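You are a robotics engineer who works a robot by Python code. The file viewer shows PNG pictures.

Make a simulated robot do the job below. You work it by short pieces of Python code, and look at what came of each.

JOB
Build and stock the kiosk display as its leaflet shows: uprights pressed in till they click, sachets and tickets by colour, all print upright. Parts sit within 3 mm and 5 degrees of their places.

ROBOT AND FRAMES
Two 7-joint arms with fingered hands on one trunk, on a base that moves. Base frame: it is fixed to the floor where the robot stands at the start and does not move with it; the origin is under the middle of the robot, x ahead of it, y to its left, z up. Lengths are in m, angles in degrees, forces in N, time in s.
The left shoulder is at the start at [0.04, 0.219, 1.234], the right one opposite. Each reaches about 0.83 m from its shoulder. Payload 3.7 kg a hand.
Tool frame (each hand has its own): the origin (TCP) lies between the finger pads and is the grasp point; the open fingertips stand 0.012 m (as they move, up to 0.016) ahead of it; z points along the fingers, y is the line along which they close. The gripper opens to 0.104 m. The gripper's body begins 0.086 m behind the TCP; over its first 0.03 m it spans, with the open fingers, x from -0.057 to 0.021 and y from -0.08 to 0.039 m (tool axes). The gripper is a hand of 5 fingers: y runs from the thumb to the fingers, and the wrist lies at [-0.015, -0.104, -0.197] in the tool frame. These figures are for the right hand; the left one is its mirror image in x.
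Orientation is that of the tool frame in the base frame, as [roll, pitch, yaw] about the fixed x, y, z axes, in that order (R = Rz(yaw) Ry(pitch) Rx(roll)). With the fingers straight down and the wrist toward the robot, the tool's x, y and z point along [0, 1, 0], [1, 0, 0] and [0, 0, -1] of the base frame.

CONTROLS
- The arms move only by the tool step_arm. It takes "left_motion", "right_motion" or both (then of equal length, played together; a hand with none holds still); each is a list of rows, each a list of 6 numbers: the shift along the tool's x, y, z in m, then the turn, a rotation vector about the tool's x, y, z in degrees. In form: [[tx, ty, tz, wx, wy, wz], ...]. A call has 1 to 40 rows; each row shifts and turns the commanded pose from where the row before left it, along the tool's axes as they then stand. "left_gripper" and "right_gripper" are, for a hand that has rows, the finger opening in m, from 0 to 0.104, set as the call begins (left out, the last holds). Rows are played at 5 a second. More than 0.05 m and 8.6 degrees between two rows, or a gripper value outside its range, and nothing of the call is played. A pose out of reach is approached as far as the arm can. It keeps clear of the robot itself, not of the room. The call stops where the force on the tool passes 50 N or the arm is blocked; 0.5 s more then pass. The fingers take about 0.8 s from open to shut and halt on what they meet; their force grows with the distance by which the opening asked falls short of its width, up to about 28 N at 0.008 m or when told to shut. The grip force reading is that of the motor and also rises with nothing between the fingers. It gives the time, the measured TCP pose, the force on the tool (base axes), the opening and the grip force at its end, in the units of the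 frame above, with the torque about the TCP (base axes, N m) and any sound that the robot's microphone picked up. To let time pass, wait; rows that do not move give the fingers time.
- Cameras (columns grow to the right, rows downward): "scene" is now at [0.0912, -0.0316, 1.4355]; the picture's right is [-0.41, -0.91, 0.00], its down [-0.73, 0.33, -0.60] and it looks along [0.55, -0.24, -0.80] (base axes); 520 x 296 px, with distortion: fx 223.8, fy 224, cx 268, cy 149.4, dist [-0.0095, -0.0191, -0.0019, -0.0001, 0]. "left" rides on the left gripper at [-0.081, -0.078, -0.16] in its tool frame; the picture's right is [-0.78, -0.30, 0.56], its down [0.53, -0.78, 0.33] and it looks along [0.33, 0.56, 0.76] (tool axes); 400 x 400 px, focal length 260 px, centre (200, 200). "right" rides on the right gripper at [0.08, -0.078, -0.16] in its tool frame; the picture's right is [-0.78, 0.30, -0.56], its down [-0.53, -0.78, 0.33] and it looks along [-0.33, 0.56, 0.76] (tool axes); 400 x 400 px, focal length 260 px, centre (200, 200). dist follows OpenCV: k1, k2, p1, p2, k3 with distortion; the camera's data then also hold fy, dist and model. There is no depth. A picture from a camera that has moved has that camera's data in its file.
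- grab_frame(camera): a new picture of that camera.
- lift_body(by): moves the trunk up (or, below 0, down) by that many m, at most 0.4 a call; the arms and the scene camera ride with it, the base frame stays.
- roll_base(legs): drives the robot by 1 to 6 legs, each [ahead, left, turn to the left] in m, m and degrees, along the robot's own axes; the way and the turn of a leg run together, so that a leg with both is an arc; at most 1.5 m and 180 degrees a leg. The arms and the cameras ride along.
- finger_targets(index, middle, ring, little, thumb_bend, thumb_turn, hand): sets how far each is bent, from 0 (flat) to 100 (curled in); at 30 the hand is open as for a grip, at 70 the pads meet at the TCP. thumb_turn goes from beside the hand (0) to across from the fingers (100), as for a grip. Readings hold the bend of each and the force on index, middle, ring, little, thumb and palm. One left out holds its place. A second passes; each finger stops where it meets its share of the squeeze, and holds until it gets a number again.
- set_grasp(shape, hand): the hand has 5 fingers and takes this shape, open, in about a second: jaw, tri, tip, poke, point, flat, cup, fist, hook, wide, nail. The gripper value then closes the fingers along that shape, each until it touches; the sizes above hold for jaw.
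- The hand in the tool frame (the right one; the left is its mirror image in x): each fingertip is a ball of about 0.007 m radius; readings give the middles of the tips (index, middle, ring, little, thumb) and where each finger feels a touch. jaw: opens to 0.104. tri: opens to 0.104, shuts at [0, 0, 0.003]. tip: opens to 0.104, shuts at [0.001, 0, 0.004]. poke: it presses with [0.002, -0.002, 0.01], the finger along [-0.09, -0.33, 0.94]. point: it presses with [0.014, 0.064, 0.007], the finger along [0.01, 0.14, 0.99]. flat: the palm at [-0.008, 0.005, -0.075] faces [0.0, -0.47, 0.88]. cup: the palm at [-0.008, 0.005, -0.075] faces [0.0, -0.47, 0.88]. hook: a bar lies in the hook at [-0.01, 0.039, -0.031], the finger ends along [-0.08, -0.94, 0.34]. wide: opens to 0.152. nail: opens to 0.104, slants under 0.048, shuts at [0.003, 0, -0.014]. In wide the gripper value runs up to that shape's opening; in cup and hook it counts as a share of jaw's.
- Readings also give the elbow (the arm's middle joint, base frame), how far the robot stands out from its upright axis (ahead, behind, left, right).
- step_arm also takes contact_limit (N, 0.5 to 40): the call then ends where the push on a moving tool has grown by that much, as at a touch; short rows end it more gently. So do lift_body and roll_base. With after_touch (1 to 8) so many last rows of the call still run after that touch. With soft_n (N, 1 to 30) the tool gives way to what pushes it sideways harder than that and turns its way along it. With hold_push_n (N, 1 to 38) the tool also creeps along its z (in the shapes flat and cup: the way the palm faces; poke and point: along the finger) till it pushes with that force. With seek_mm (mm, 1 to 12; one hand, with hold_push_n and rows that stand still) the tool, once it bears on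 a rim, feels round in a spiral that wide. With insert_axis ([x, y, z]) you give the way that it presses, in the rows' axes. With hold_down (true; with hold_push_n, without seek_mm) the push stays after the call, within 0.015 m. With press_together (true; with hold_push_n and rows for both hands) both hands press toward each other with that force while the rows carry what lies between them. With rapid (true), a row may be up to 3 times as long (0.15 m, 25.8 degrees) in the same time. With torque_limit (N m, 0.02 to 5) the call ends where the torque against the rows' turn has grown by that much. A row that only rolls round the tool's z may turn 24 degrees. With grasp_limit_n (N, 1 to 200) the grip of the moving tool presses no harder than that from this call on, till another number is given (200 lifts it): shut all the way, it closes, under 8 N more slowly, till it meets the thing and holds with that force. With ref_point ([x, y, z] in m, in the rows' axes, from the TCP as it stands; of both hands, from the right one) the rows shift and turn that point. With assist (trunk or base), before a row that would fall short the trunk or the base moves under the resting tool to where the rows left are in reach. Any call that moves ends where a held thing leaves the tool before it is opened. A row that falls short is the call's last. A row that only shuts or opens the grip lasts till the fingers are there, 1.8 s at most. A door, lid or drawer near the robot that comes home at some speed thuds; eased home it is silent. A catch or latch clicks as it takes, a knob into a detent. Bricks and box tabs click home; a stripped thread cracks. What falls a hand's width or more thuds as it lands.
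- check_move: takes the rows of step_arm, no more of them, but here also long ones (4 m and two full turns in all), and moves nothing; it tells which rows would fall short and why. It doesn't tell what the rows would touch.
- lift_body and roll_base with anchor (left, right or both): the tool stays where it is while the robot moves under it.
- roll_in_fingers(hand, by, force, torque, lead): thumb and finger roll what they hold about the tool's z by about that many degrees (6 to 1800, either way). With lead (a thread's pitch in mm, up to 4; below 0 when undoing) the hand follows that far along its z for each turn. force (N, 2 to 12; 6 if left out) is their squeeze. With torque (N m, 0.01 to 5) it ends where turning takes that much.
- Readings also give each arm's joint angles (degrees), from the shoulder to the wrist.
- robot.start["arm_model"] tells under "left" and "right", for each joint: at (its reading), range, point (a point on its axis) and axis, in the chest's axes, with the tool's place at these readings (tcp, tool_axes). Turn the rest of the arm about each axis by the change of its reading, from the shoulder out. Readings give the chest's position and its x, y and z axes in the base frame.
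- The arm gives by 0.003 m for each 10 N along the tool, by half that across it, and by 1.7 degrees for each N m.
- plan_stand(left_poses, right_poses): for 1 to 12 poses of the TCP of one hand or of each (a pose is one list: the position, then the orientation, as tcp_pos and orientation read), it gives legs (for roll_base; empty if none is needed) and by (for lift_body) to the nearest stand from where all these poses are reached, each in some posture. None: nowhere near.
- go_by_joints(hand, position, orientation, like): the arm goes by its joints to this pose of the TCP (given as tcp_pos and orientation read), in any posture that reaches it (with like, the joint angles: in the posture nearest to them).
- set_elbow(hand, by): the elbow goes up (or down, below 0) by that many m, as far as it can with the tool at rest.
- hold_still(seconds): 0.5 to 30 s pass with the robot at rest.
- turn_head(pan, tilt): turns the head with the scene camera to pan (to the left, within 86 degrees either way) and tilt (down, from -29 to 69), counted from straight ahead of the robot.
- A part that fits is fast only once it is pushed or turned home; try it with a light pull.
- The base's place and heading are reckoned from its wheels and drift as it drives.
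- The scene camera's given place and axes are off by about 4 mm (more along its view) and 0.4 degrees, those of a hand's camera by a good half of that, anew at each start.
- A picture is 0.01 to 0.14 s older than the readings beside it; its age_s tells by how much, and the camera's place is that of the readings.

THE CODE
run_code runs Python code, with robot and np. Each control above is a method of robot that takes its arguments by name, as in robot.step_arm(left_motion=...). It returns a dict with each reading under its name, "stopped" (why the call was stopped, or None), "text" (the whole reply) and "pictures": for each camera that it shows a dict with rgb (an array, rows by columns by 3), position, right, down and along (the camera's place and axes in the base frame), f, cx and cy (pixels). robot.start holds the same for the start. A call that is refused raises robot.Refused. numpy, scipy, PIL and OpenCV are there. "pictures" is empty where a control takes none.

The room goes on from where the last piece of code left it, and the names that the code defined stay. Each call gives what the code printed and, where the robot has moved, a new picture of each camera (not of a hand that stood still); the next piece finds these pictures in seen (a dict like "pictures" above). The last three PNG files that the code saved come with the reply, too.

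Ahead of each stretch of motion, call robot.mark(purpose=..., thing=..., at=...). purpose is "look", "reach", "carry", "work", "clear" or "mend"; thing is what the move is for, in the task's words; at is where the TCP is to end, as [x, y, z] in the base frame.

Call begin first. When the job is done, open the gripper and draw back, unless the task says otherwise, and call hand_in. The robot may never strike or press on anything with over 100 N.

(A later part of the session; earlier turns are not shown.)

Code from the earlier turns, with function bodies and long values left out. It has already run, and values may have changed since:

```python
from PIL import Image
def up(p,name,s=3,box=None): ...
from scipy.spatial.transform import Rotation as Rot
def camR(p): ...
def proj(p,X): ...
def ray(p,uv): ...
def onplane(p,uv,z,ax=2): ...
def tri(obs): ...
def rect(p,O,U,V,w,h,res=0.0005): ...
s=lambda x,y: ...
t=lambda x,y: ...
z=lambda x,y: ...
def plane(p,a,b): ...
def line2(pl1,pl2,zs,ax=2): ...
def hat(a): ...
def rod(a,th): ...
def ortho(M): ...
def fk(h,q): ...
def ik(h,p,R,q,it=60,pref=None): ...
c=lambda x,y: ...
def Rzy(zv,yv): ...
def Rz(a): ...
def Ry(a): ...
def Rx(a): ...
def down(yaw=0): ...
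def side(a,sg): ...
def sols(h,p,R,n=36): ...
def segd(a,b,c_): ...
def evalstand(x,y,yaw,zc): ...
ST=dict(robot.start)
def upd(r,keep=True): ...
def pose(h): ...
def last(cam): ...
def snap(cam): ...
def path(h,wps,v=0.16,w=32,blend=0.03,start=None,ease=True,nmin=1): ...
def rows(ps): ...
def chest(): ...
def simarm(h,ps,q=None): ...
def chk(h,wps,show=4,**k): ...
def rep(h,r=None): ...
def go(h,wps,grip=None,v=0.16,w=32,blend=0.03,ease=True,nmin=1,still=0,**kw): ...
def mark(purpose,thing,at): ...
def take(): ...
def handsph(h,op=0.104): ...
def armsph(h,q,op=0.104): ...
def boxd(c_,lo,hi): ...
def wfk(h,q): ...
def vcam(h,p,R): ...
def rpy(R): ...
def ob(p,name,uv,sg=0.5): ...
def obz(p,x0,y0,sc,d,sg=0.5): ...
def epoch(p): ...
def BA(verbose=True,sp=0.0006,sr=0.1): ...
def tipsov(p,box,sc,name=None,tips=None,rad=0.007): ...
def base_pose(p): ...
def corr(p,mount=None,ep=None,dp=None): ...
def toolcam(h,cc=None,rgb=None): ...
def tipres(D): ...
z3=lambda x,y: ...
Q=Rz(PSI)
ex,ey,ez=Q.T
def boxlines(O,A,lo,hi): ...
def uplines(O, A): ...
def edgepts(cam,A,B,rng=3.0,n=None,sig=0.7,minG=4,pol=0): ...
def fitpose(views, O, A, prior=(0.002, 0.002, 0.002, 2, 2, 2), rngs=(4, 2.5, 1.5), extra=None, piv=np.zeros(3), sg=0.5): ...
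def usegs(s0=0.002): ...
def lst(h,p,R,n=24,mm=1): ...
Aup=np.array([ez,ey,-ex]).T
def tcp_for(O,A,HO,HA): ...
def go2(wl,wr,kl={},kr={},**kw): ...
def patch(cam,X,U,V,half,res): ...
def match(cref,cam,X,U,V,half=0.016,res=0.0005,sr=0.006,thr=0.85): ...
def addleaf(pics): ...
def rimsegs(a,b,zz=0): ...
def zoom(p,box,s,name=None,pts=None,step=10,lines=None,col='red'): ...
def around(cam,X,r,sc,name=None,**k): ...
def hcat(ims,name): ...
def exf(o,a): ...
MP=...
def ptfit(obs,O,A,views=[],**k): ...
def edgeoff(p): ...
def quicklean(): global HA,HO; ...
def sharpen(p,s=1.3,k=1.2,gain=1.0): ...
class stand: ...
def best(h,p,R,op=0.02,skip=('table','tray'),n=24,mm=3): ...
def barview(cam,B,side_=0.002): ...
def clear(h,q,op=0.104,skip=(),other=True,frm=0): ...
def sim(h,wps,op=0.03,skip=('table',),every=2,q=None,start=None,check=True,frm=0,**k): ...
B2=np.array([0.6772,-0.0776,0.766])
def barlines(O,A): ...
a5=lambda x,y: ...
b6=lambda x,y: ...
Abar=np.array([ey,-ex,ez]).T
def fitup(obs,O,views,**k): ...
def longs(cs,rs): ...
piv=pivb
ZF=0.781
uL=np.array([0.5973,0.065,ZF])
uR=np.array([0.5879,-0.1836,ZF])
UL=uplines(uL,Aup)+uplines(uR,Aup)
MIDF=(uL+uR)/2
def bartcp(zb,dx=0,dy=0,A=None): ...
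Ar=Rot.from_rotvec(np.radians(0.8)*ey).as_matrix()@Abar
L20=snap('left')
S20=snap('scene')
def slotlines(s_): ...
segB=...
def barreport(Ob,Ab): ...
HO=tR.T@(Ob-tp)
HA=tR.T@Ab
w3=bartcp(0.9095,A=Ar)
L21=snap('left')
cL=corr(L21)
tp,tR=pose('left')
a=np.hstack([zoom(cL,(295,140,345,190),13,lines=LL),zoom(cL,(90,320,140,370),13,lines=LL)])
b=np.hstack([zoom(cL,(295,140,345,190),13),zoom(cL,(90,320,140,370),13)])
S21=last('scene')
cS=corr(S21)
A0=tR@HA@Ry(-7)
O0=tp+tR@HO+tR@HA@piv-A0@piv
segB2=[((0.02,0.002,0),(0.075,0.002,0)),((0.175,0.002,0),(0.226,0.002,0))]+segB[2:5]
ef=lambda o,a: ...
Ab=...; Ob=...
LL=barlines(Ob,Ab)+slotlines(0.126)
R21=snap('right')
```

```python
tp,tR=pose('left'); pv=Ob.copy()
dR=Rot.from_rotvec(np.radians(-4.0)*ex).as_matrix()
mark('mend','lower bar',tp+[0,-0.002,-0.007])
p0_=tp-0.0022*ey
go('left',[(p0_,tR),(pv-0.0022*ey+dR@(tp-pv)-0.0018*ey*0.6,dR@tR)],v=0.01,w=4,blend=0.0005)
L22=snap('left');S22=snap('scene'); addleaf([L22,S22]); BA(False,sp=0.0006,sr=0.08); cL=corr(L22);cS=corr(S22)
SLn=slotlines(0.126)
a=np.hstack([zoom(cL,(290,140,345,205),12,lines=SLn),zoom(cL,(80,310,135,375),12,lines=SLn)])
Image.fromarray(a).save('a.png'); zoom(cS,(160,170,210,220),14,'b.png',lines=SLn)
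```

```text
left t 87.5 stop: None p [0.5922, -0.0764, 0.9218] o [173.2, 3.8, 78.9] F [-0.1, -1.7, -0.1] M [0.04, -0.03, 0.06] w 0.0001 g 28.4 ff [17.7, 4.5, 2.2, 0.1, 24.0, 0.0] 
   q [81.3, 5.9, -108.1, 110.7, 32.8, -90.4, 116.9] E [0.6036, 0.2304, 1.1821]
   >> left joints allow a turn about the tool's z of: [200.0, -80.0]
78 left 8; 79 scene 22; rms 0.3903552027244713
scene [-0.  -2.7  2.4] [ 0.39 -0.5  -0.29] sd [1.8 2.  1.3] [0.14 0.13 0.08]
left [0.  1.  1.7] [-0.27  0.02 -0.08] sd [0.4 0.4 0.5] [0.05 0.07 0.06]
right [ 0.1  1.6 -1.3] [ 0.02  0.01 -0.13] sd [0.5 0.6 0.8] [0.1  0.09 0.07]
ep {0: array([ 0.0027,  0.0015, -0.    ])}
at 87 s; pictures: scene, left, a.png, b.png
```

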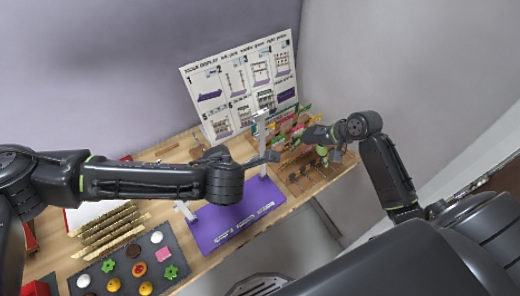

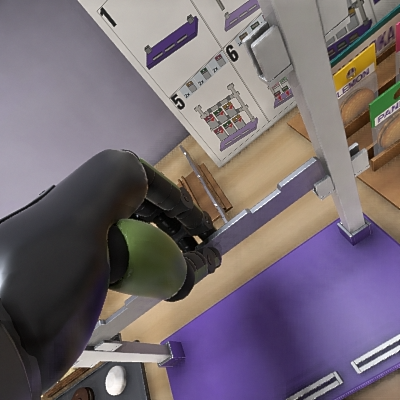

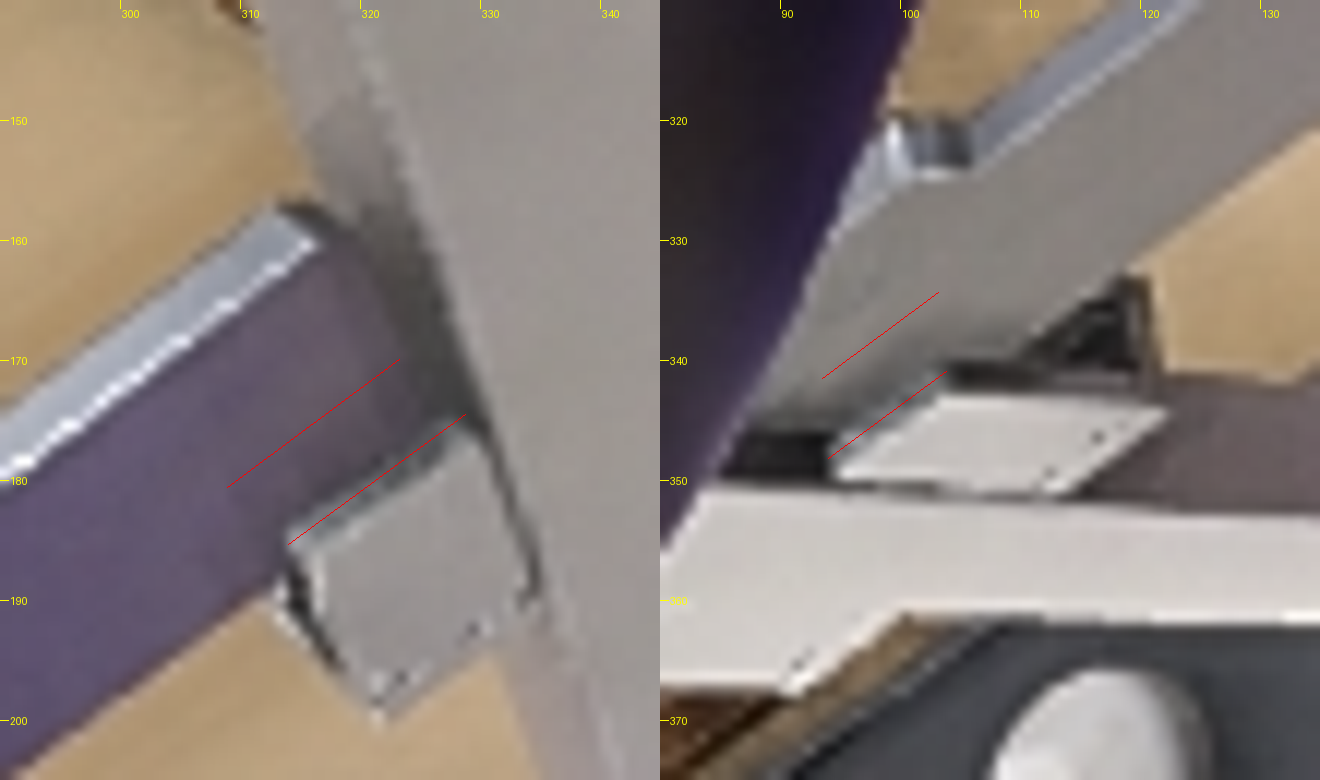

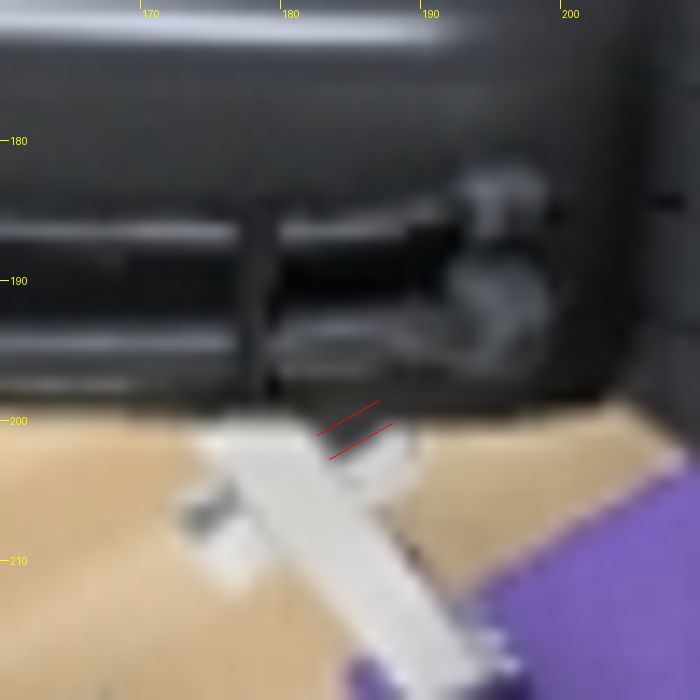

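```python
tp,tR=pose('left')
mark('carry','lower bar',tp+[0,0,-0.011])
dR=Rot.from_rotvec(np.radians(-0.8)*ex).as_matrix()
go('left',[(tp+[0,-0.0008,-0.003],dR@tR),(tp+[0,-0.0008,-0.016],dR@tR)],v=0.015,blend=0.001,ease=False,contact_limit=5)
L23=snap('left'); cL=corr(L23); tp,tR=pose('left')
Oseat=MIDF+[0,0,0.1095]-Abar[:,0]*0.1145
zoom(cL,(70,130,370,380),5,'a.png',lines=barlines(Oseat,Abar))
```

```text
left t 89.4 stop: stopped in row 6 (left hand): the force on the tool changed by as much as was asked; the commanded pose now lies on the row's line, as far along as the tool got p [0.593, -0.0789, 0.9086] o [173.3, 4.5, 78.6] F [-0.3, -0.9, -0.6] M [0.07, 0.03, 0.04] w 0.0001 g 28.3 ff [18.5, 4.4, 1.7, 0.4, 25.3, 0.1] 
   q [80.4, 5.8, -109.6, 109.7, 31.2, -88.5, 117.8] E [0.5997, 0.2291, 1.1775]
   >> left joints allow a turn about the tool's z of: [200.0, -80.0]
   >> stopped in row 6 (left hand): the force on the tool changed by as much as was asked; the commanded pose now lies on the row's line, as far along as the tool got
at 89 s; pictures: scene, left, a.png
```

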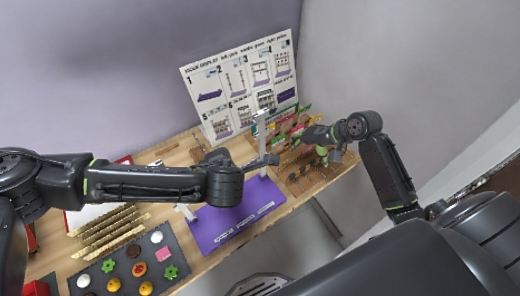

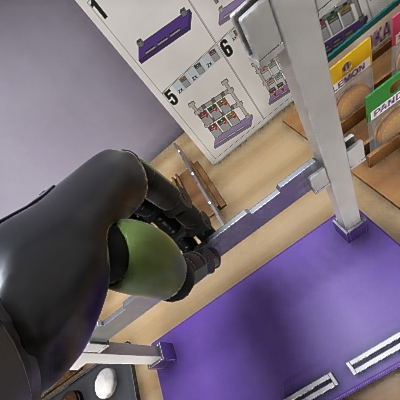

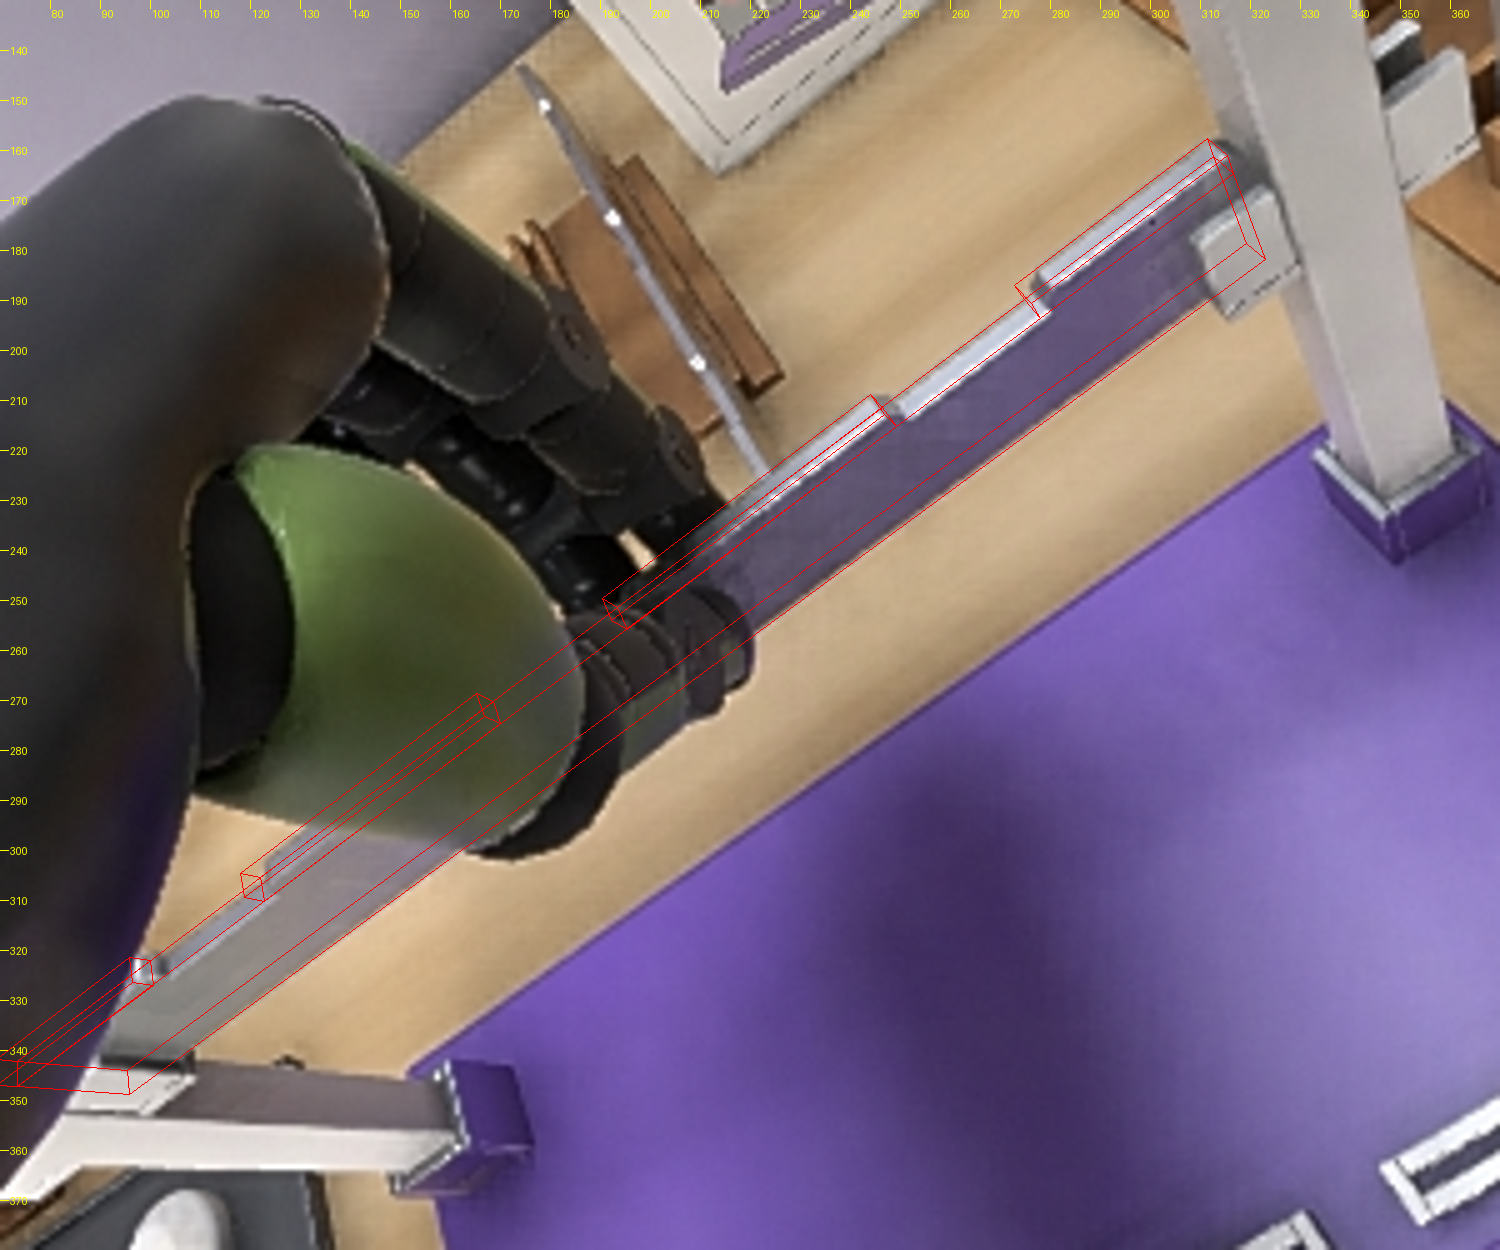

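```python
addleaf([L23]); BA(False,sp=0.0006,sr=0.08); cL=corr(L23)
LL=barlines(Oseat,Abar)+UL
a=np.hstack([zoom(cL,(265,145,345,205),10,lines=LL),zoom(cL,(80,295,140,355),10,lines=LL)]);b=np.hstack([zoom(cL,(265,145,345,205),10),zoom(cL,(80,295,140,355),10)])
Image.fromarray(np.vstack([a,b])).save('a.png')
```

```text
80 left 8; rms 0.38896339154607856
scene [-0.  -2.6  2.4] [ 0.39 -0.51 -0.29] sd [1.8 2.  1.3] [0.14 0.13 0.08]
left [-0.   1.   1.7] [-0.28  0.02 -0.07] sd [0.4 0.4 0.5] [0.05 0.07 0.06]
right [ 0.1  1.6 -1.3] [ 0.02  0.01 -0.13] sd [0.5 0.6 0.8] [0.1  0.09 0.07]
ep {0: array([ 0.0026,  0.0014, -0.0001])}
at 89 s; pictures: a.png
```

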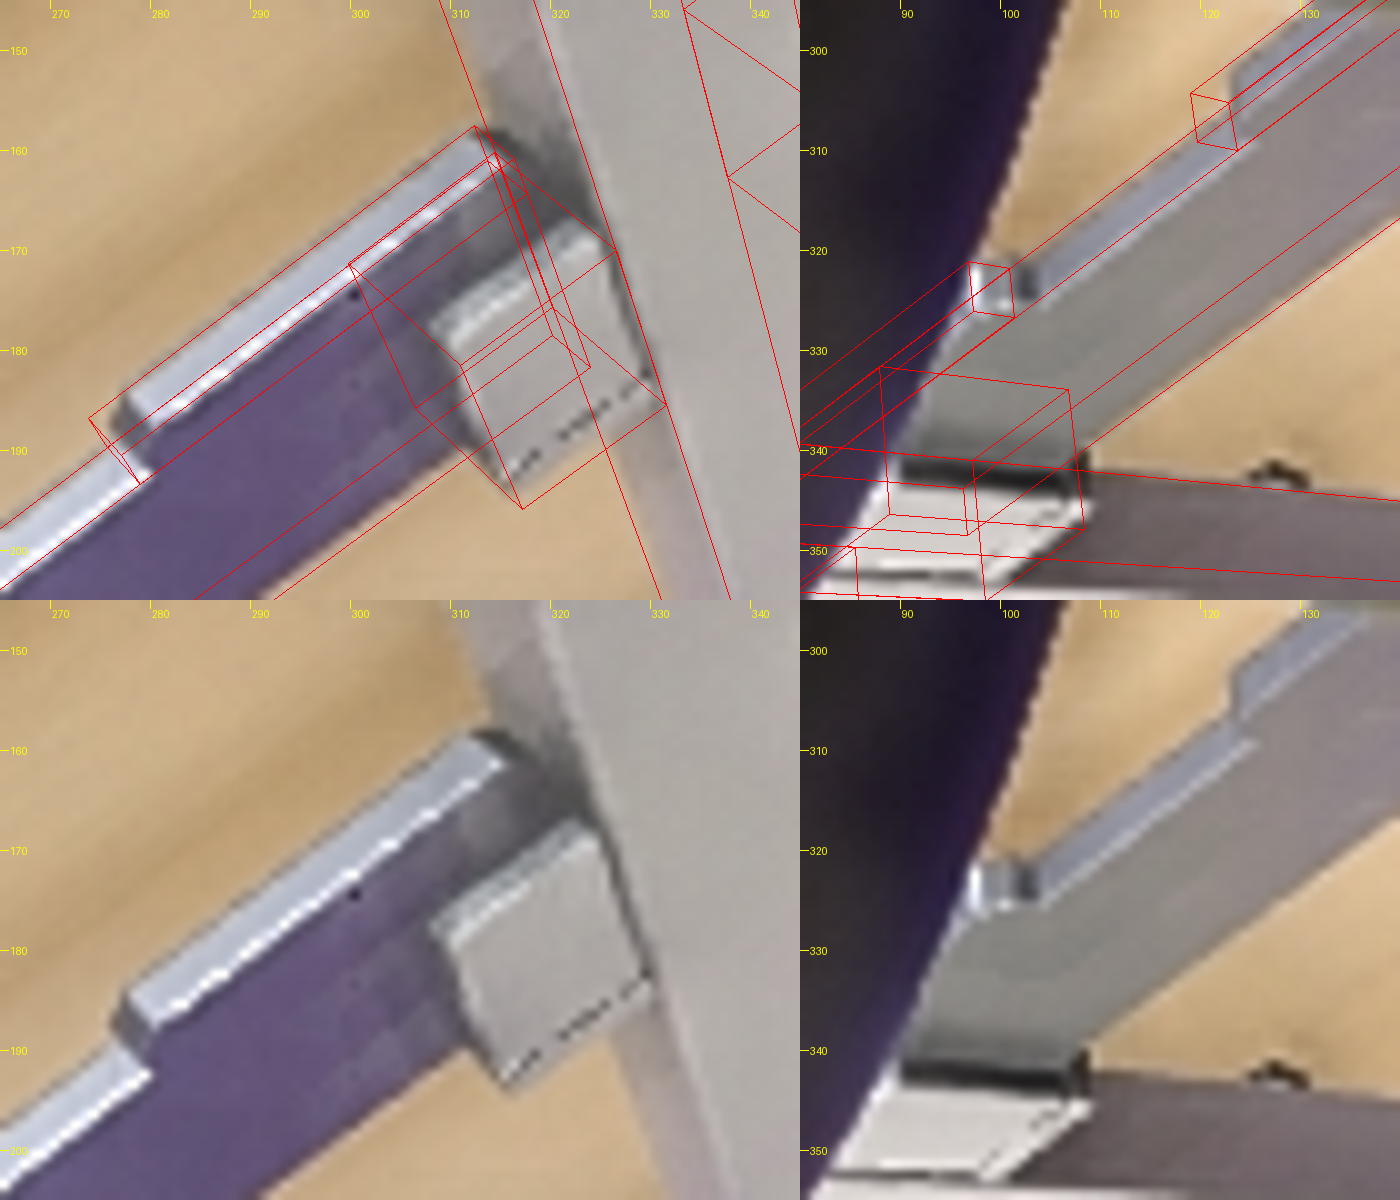

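```python
tp,tR=pose('left')
mark('clear','lower bar',[0.61,-0.075,0.97])
r=upd(robot.step_arm(left_motion=[[0]*6]*2,left_gripper=0.024))
go('left',[(tp+[0,0,0.03],tR),([0.615,-0.072,0.975],Q@down(-10))],v=0.1,blend=0.015)
L24=snap('left')
mark('reach','upper bar',[0.766,-0.081,0.785])
r=upd(robot.set_grasp(shape='tri',hand='left')); rep('left',r); print(ST['left_fingertips'],ST['left_bend'])
gb2=B2+0.09*ex+[0,0,0.019]; Rg2=Q@side(9,-1)
wl=[([0.69,-0.072,0.985],Q@down(-15)),([0.745,-0.07,0.965],Q@down(-55)),([0.765,-0.072,0.91],Rg2),(gb2+[0,0,0.05],Rg2),(gb2+[0,0,0.025],Rg2)]
sim('left',wl+[(gb2,Rg2)],op=0.02,v=0.12,w=28)
```

```text
left t 92.9 stop: None p [0.6132, -0.0699, 0.975] o [-179.9, -0.1, 78.0] F [0.0, 0.0, -0.3] M [-0.01, 0.01, 0.02] w 0.0233 g 0.2 ff [0.0, 0.1, 0.0, 0.0, 0.0, 0.0] 
   q [88.3, 8.4, -100.3, 107.9, 48.9, -89.0, 104.5] E [0.6063, 0.2441, 1.2203]
   >> left joints allow a turn about the tool's z of: [240.0, -90.0]
left t 93.8 stop: None p [0.6131, -0.0699, 0.9746] o [-179.9, -0.1, 78.1] F [1.1, 0.8, 0.0] M [-0.01, 0.0, 0.0] w 0.0972 g 0.1 ff [0.0, 0.0, 0.0, 0.0, 0.0, 0.0] 
   q [88.2, 8.4, -100.3, 107.9, 48.8, -89.1, 104.6] E [0.6081, 0.2403, 1.2223]
[[-0.0088, 0.0556, 0.0037], [0.0092, 0.0582, 0.0032], [0.0249, -0.0073, -0.0517], [0.0365, -0.0096, -0.0572], [0.0, -0.0592, 0.0015]] [32.0, 31.0, 93.0, 93.0, 34.0, 98.0]
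25 rows: every row is in reach
   [ 0.613 -0.07   0.975] [  88    8 -100  107   49  -89  104] e0.000 E [0.61 0.24 1.22] (0.055, 'upL:18')
   [ 0.631 -0.07   0.977] [  89   10 -100  105   49  -86  100] e0.000 E [0.61 0.25 1.23] (0.057, 'upL:18')
   [ 0.675 -0.072  0.983] [  89   12 -100   99   50  -78   91] e0.000 E [0.61 0.26 1.23] (0.054, 'upR:22')
   [ 0.701 -0.072  0.981] [  89   15 -100   95   52  -69   79] e0.000 E [0.61 0.28 1.23] (0.056, 'upL:21')
   [ 0.716 -0.071  0.976] [  89   17 -100   92   55  -59   64] e0.000 E [0.61 0.29 1.23] (0.05, 'upL:21')
   [ 0.731 -0.071  0.97 ] [  89   19 -101   87   63  -50   47] e0.000 E [0.61 0.3  1.22] (0.056, 'upL:21')
   [ 0.744 -0.07   0.962] [  88   19 -101   81   73  -44   26] e0.000 E [0.61 0.3  1.22] (0.069, 'upL:21')
   [ 0.752 -0.071  0.947] [  85   18 -100   77   82  -40    6] e0.000 E [0.61 0.3  1.21] (0.059, 'upL:22')
   [ 0.758 -0.071  0.93 ] [ 82  17 -98  71  90 -40 -15] e0.000 E [0.61 0.29 1.19] (0.045, 'upL:22')
   [ 0.763 -0.072  0.911] [ 78  15 -95  65  97 -42 -36] e0.000 E [0.6  0.28 1.17] (0.043, 'upL:22')
   [ 0.766 -0.077  0.873] [ 74  12 -94  58  99 -41 -45] e0.000 E [0.6  0.26 1.15] (0.038, 'leaf:9')
   [ 0.767 -0.081  0.826] [ 68   8 -93  49 101 -39 -53] e0.000 E [0.59 0.24 1.12] (0.022, 'leaf:9')
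   [ 0.767 -0.081  0.79 ] [ 64   4 -90  40 103 -38 -61] e0.000 E [0.57 0.23 1.1 ] (0.013, 'leaf:9')
   [ 0.767 -0.081  0.785] [ 63   4 -90  39 103 -38 -62] e0.000 E [0.57 0.22 1.09] (0.012, 'leaf:9')
at 94 s; pictures: scene, left
```

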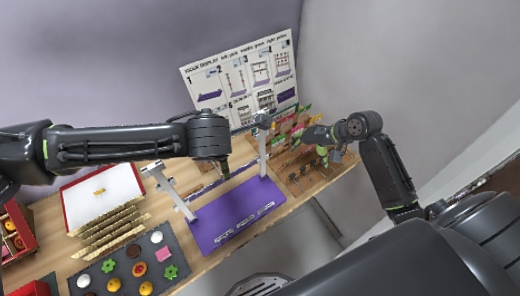

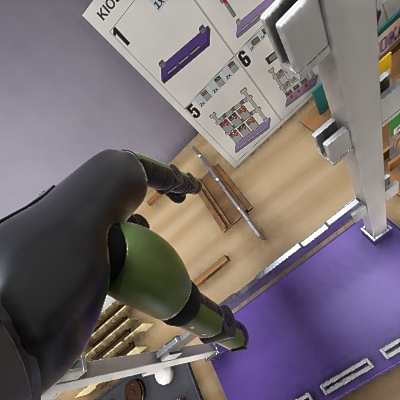

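```python
take();L25=last('left')
gb2=B2+0.092*ex+[0,0,0.0195]
wl=[([0.69,-0.072,0.985],Q@down(-15)),([0.745,-0.07,0.965],Q@down(-55)),([0.765,-0.072,0.91],Rg2),(gb2+[0,0,0.05],Rg2),(gb2+[0,0,0.022],Rg2)]
mark('reach','upper bar',gb2)
go('left',wl,grip=0.02,v=0.12,w=28,blend=0.02)
r=go('left',[(gb2,Rg2)],v=0.06,contact_limit=5)
L26=snap('left')
if not r['stopped']:
    mark('work','upper bar',gb2)
    r=upd(robot.step_arm(left_motion=[[0]*6]*2,left_gripper=0.0)); rep('left',r); print(ST['left_fingertips'])
L27=snap('left'); addleaf([L24,L26,L27]); BA(False,sp=0.0006,sr=0.08)
zoom(corr(L27),(80,130,360,350),5,'a.png',lines=barlines(B2,Q))
```

```text
left t 99.1 stop: None p [0.7695, -0.0812, 0.8076] o [180.0, -9.1, -2.1] F [0.0, 1.2, 0.6] M [0.03, 0.07, 0.02] w 0.0188 g 0.2 ff [0.0, 0.0, 0.0, 0.0, 0.0, 0.0] 
   q [65.4, 6.7, -89.5, 45.2, 99.0, -39.0, -56.1] E [0.5787, 0.236, 1.1041]
   >> left joints allow a turn about the tool's z of: [20.0, -10.0]
left t 100.7 stop: None p [0.7702, -0.0823, 0.7839] o [180.0, -8.9, -2.4] F [0.4, 0.5, 0.5] M [-0.05, -0.02, 0.0] w 0.0188 g 0.0 ff [0.0, 0.1, 0.0, 0.1, 0.0, 0.1] 
   q [62.7, 3.4, -86.9, 38.1, 100.7, -39.4, -63.0] E [0.5702, 0.2227, 1.0936]
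   >> left joints allow a turn about the tool's z of: [10.0, -10.0]
left t 102.2 stop: None p [0.7709, -0.0839, 0.7867] o [179.9, -9.0, -2.3] F [1.1, -1.3, 1.8] M [-0.07, -0.02, 0.05] w 0.0 g 27.8 ff [16.9, 12.2, 0.0, 0.1, 25.4, 0.0] 
   q [62.8, 3.5, -86.9, 38.2, 100.7, -39.3, -62.9] E [0.5702, 0.2227, 1.0936]
   >> left joints allow a turn about the tool's z of: [10.0, -10.0]
[[-0.0103, 0.0052, 0.0039], [0.006, 0.0053, 0.0034], [0.0249, -0.0071, -0.0591], [0.0361, -0.0081, -0.0652], [-0.0005, -0.007, 0.002]]
81 left 10; 85 left 3; 86 left 3; rms 0.39034528247080075
scene [-0.1 -2.6  2.3] [ 0.39 -0.51 -0.29] sd [1.8 1.9 1.3] [0.13 0.13 0.08]
left [0.  1.  1.7] [-0.28  0.02 -0.07] sd [0.4 0.3 0.5] [0.05 0.06 0.06]
right [ 0.1  1.6 -1.3] [ 0.03  0.01 -0.13] sd [0.5 0.6 0.8] [0.1  0.09 0.06]
ep {0: array([ 0.0027,  0.0015, -0.0001])}
at 102 s; pictures: scene, left, a.png
```

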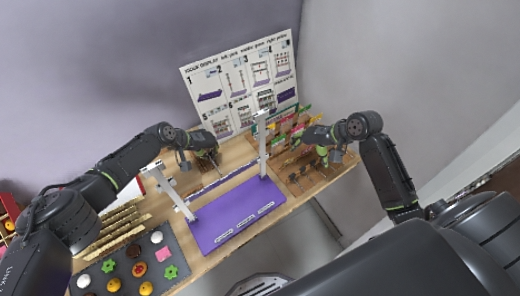

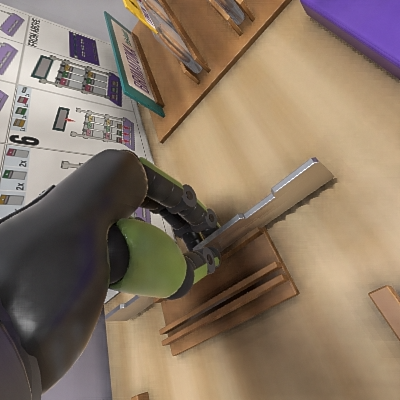

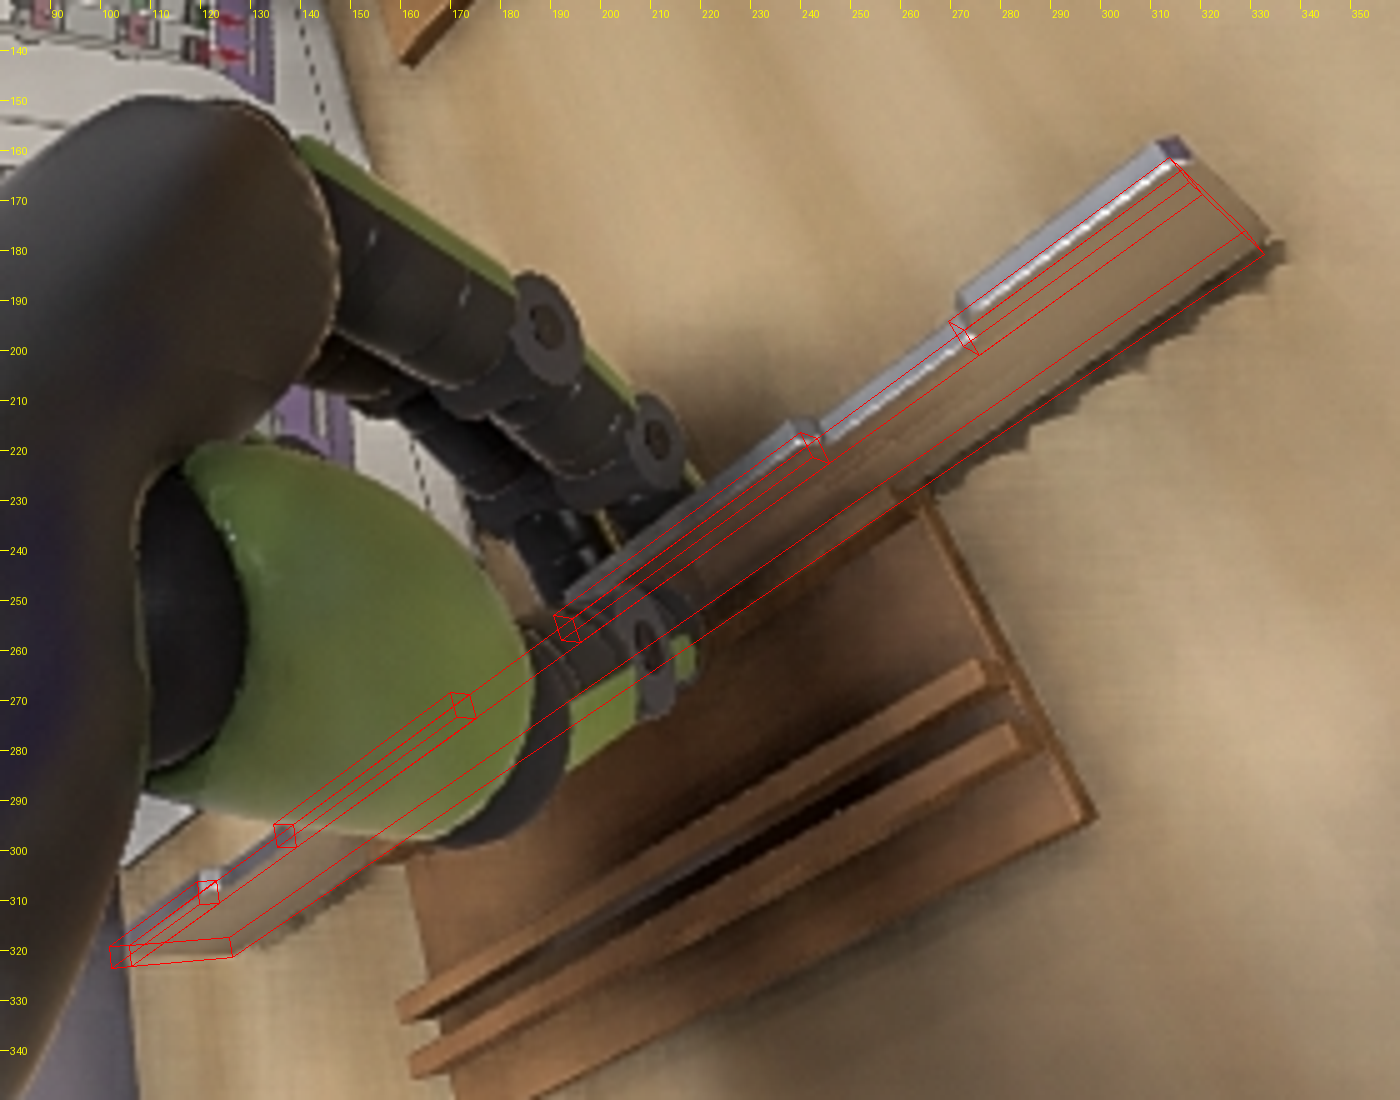

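```python
BL_=0.231; BS=[0,0.0315,0.0555,0.1035,0.1275,0.1755,0.1995,0.231]
def barlines(O,A):
    L=boxlines(O,A,(0,-0.002,0),(BL_,0.002,0.022))
    for i in (0,2,4,6): L+=boxlines(O,A,(BS[i],-0.002,0.022),(BS[i+1],0.002,0.026))
    return L
def bartcp(zb,dx=0,dy=0,A=None):
    A=Abar if A is None else A
    return tcp_for(MIDF+[0,0,zb-ZF]+dx*ex+dy*ey-A[:,0]*BL_/2,A,HO,HA)
tp,tR=pose('left'); HO=tR.T@(B2-0.001*ex-tp); HA=tR.T@Q@Rx(5)
pS,RS=bartcp(1.027,0.04); print(pS,rpy(RS))
wl=[(tp+[0,0.001,0.035],tR),(tp+[-0.008,0.002,0.15],tR),([0.73,-0.075,1.02],Rz(45)@tR),([0.68,-0.08,1.04],Rz(-8)@RS),(pS,RS)]
q_,e_=sim('left',wl+[bartcp(1.027),bartcp(1.0)],op=0.005,v=0.12,w=28,every=3)
```

```text
[ 0.6327 -0.0815  1.0479] [174.83788208901882, -8.974184288686436, 88.49126553686699]
29 rows: every row is in reach
   [ 0.771 -0.084  0.787] [ 63   3 -87  37 101 -40 -64] e0.000 E [0.57 0.22 1.09] (0.014, 'leaf:10')
   [ 0.77  -0.083  0.827] [ 67   7 -89  47  98 -40 -54] e0.000 E [0.58 0.24 1.11] (0.023, 'leaf:9')
   [ 0.766 -0.082  0.897] [ 75  13 -91  60  96 -44 -42] e0.000 E [0.6  0.27 1.15] (0.045, 'leaf:9')
   [ 0.758 -0.081  0.95 ] [ 82  16 -94  71  89 -44 -22] e0.000 E [0.61 0.28 1.19] (0.047, 'upL:22')
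   [ 0.746 -0.078  0.98 ] [ 89  18 -99  82  72 -45  14] e0.000 E [0.61 0.29 1.23] (0.075, 'upL:22')
   [ 0.734 -0.076  1.01 ] [  93   16 -100   89   62  -56   41] e0.000 E [0.61 0.28 1.25] (0.088, 'upL:21')
   [ 0.715 -0.076  1.026] [ 95  13 -99  93  56 -70  64] e0.000 E [0.61 0.27 1.26] (0.083, 'upR:22')
   [ 0.693 -0.079  1.035] [ 96   7 -99  95  54 -84  83] e0.000 E [0.61 0.23 1.27] (0.076, 'upR:22')
   [ 0.652 -0.081  1.045] [ 97   0 -98  96  56 -99  99] e0.000 E [0.6  0.2  1.27] (0.063, 'upR:14')
   [ 0.593 -0.08   1.039] [  96   -4  -97  102   59 -107  110] e0.000 E [0.59 0.17 1.27] (0.059, 'upR:15')
   [ 0.593 -0.08   1.021] [  94   -4  -99  102   58 -106  111] e0.000 E [0.59 0.17 1.26] (0.051, 'upR:15')
at 102 s; pictures: scene
```

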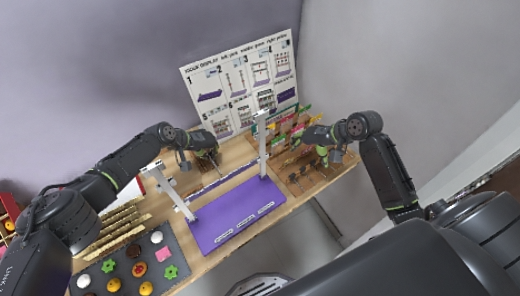

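```python
mark('carry','upper bar',bartcp(1.0)[0])
go('left',wl,v=0.12,w=28)
L28=snap('left');S28=snap('scene'); addleaf([L28,S28]); BA(False,sp=0.0006,sr=0.08); cL=corr(L28);cS=corr(S28); tp,tR=pose('left')
LL=barlines(tp+tR@HO,tR@HA)
zoom(cL,(80,130,400,400),4,'a.png',lines=LL)
zoom(cS,(130,100,280,200),8,'b.png',lines=LL)
```

```text
left t 107.8 stop: None p [0.6314, -0.0804, 1.0457] o [174.8, -9.0, 88.2] F [0.9, 0.4, -1.5] M [-0.01, -0.01, -0.06] w 0.0 g 28.1 ff [12.9, 12.9, 0.1, 0.0, 26.0, 0.1] 
   q [99.4, -1.6, -99.0, 97.6, 60.6, -101.2, 105.4] E [0.5897, 0.1895, 1.288]
   >> left joints allow a turn about the tool's z of: [190.0, -60.0]
87 left 13; 88 scene 7; rms 0.3865473438193466
scene [-0.  -2.5  2.5] [ 0.38 -0.51 -0.29] sd [1.8 1.9 1.2] [0.13 0.12 0.08]
left [0.  1.  1.8] [-0.28  0.02 -0.07] sd [0.4 0.3 0.5] [0.05 0.06 0.06]
right [ 0.1  1.6 -1.3] [ 0.03  0.   -0.13] sd [0.5 0.6 0.7] [0.1  0.09 0.06]
ep {0: array([ 0.0026,  0.0014, -0.0001])}
at 108 s; pictures: scene, left, a.png, b.png
```

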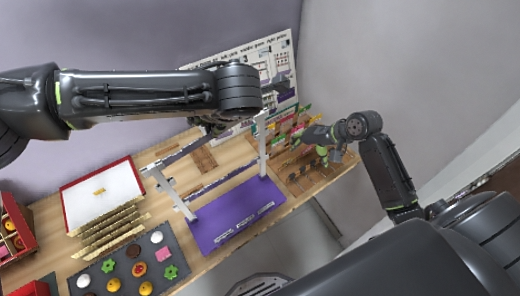

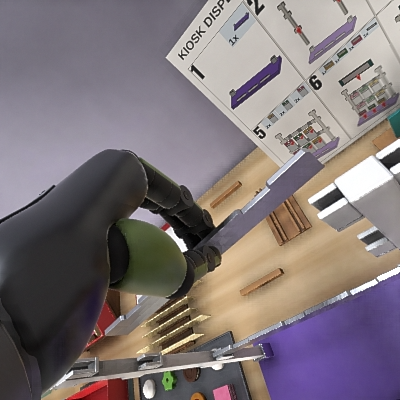

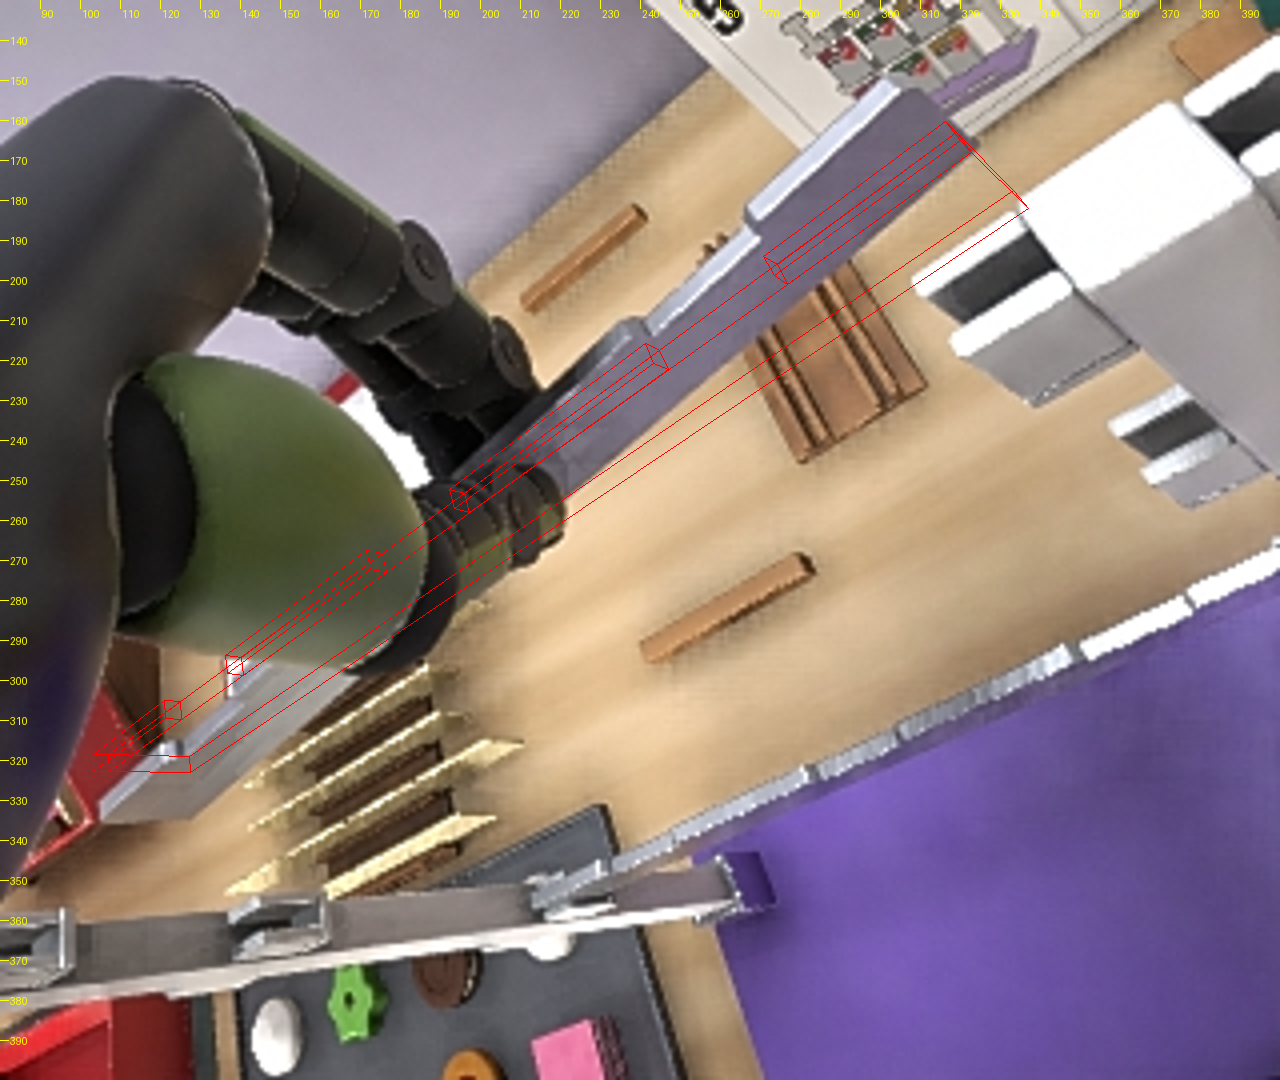

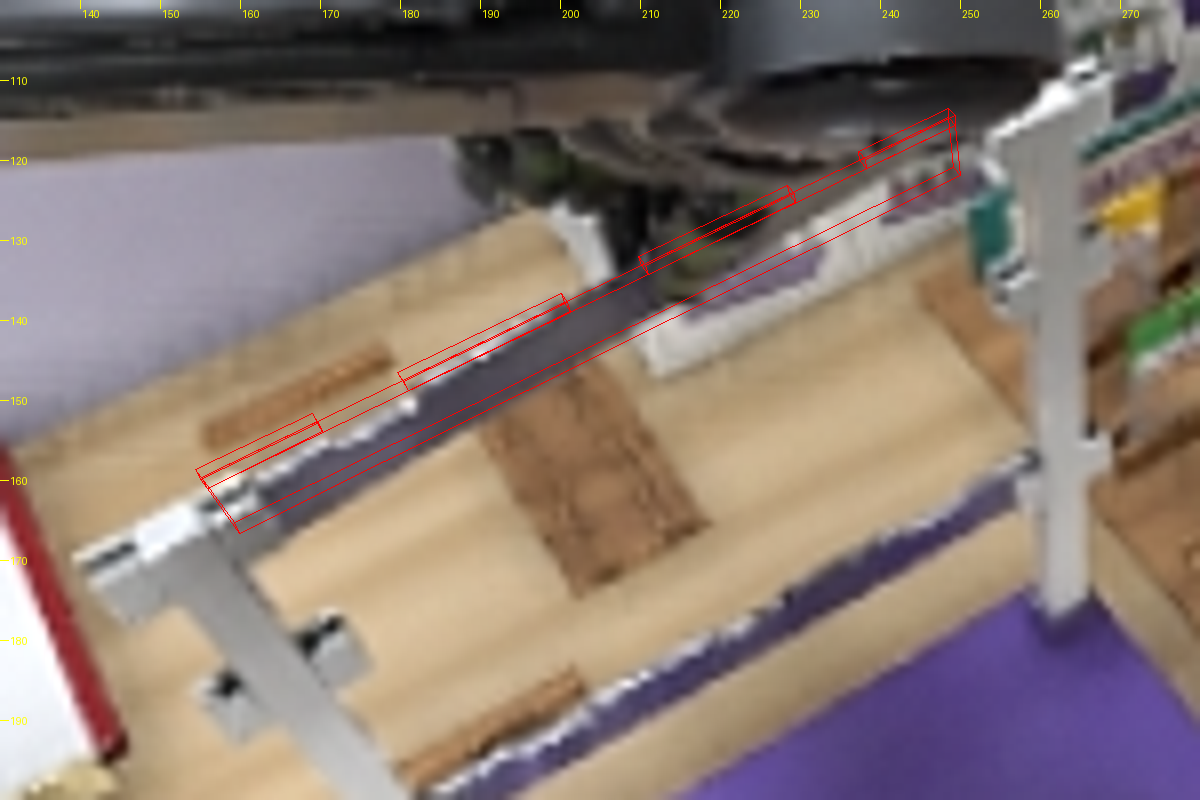

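```python
MP.update({'B0b':(0,0.002,0),'B7b':(BL_,0.002,0)})
a4=lambda x,y:(80+x/4,130+y/4)
piv=np.array([0.093,0,0.016])
segB=[((0.003,0.002,0),(0.075,0.002,0)),((0.178,0.002,0),(0.228,0.002,0)),((0.003,-0.0015,0.0258),(0.029,-0.0015,0.0258)),((0.035,-0.0015,0.0218),(0.052,-0.0015,0.0218)),((0.059,-0.0015,0.0258),(0.08,-0.0015,0.0258)),((BL_,0.002,0.002),(BL_,0.002,0.022)),((0,0.002,0.002),(0,0.002,0.012)),((0.18,-0.0015,0.0218),(0.196,-0.0015,0.0218)),((0.203,-0.0015,0.0258),(0.228,-0.0015,0.0258))]
def barreport(Ob,Ab):
    for n,s_,u in (('R',0.0,uR),('L',BL_,uL)):
        d=Ob+Ab[:,0]*s_-u; print(n,'x %.1f'%(1e3*d@ex),'gap %.1f'%(1e3*(abs(d@ey)-0.0075)),'z %.4f'%(d[2]+ZF),end=' | ')
    print('rot',np.degrees(Rot.from_matrix(Ab@Abar.T).as_rotvec()).round(2))
A0=tR@HA@Rz(6); O0=tp+tR@HO+tR@HA@piv-A0@piv
ef=lambda o,a:np.r_[(proj(cL,o+a@np.array(MP['B0b']))-a4(980,145))/0.6,(proj(cL,o+a@np.array(MP['B7b']))-a4(190,820))/0.6]
Ob,Ab=fitpose([(cL,segB),(cS,[((0.12,0.002,0),(0.215,0.002,0))])],O0,A0,prior=(0.002,0.002,0.001,3,1.5,3),piv=piv,rngs=(3,2,1.5),extra=ef); barreport(Ob,Ab); print(ef(Ob,Ab))
LL=barlines(Ob,Ab)+UL
hcat([zoom(cL,(230,140,340,230),7,lines=LL),zoom(cL,(95,290,175,380),7,lines=LL)],'a.png')
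zoom(cL,(290,130,400,280),8,'b.png',lines=slotlines(0.2365)+slotlines(0.30)+UL)
```

```text
fit mm [-0.8 -0.1 -0.3] deg [-4.18 -0.81  0.86] sd [0.3 0.7 1. ] [1.02 0.62 0.44] rms 1.55 n 40
R x 50.6 gap 2.6 z 1.0233 | L x 24.2 gap 1.7 z 1.0265 | rot [ 0.88 -4.21  6.56]
[3.5139 5.3025 1.0096 6.5314]
at 108 s; pictures: a.png, b.png
```

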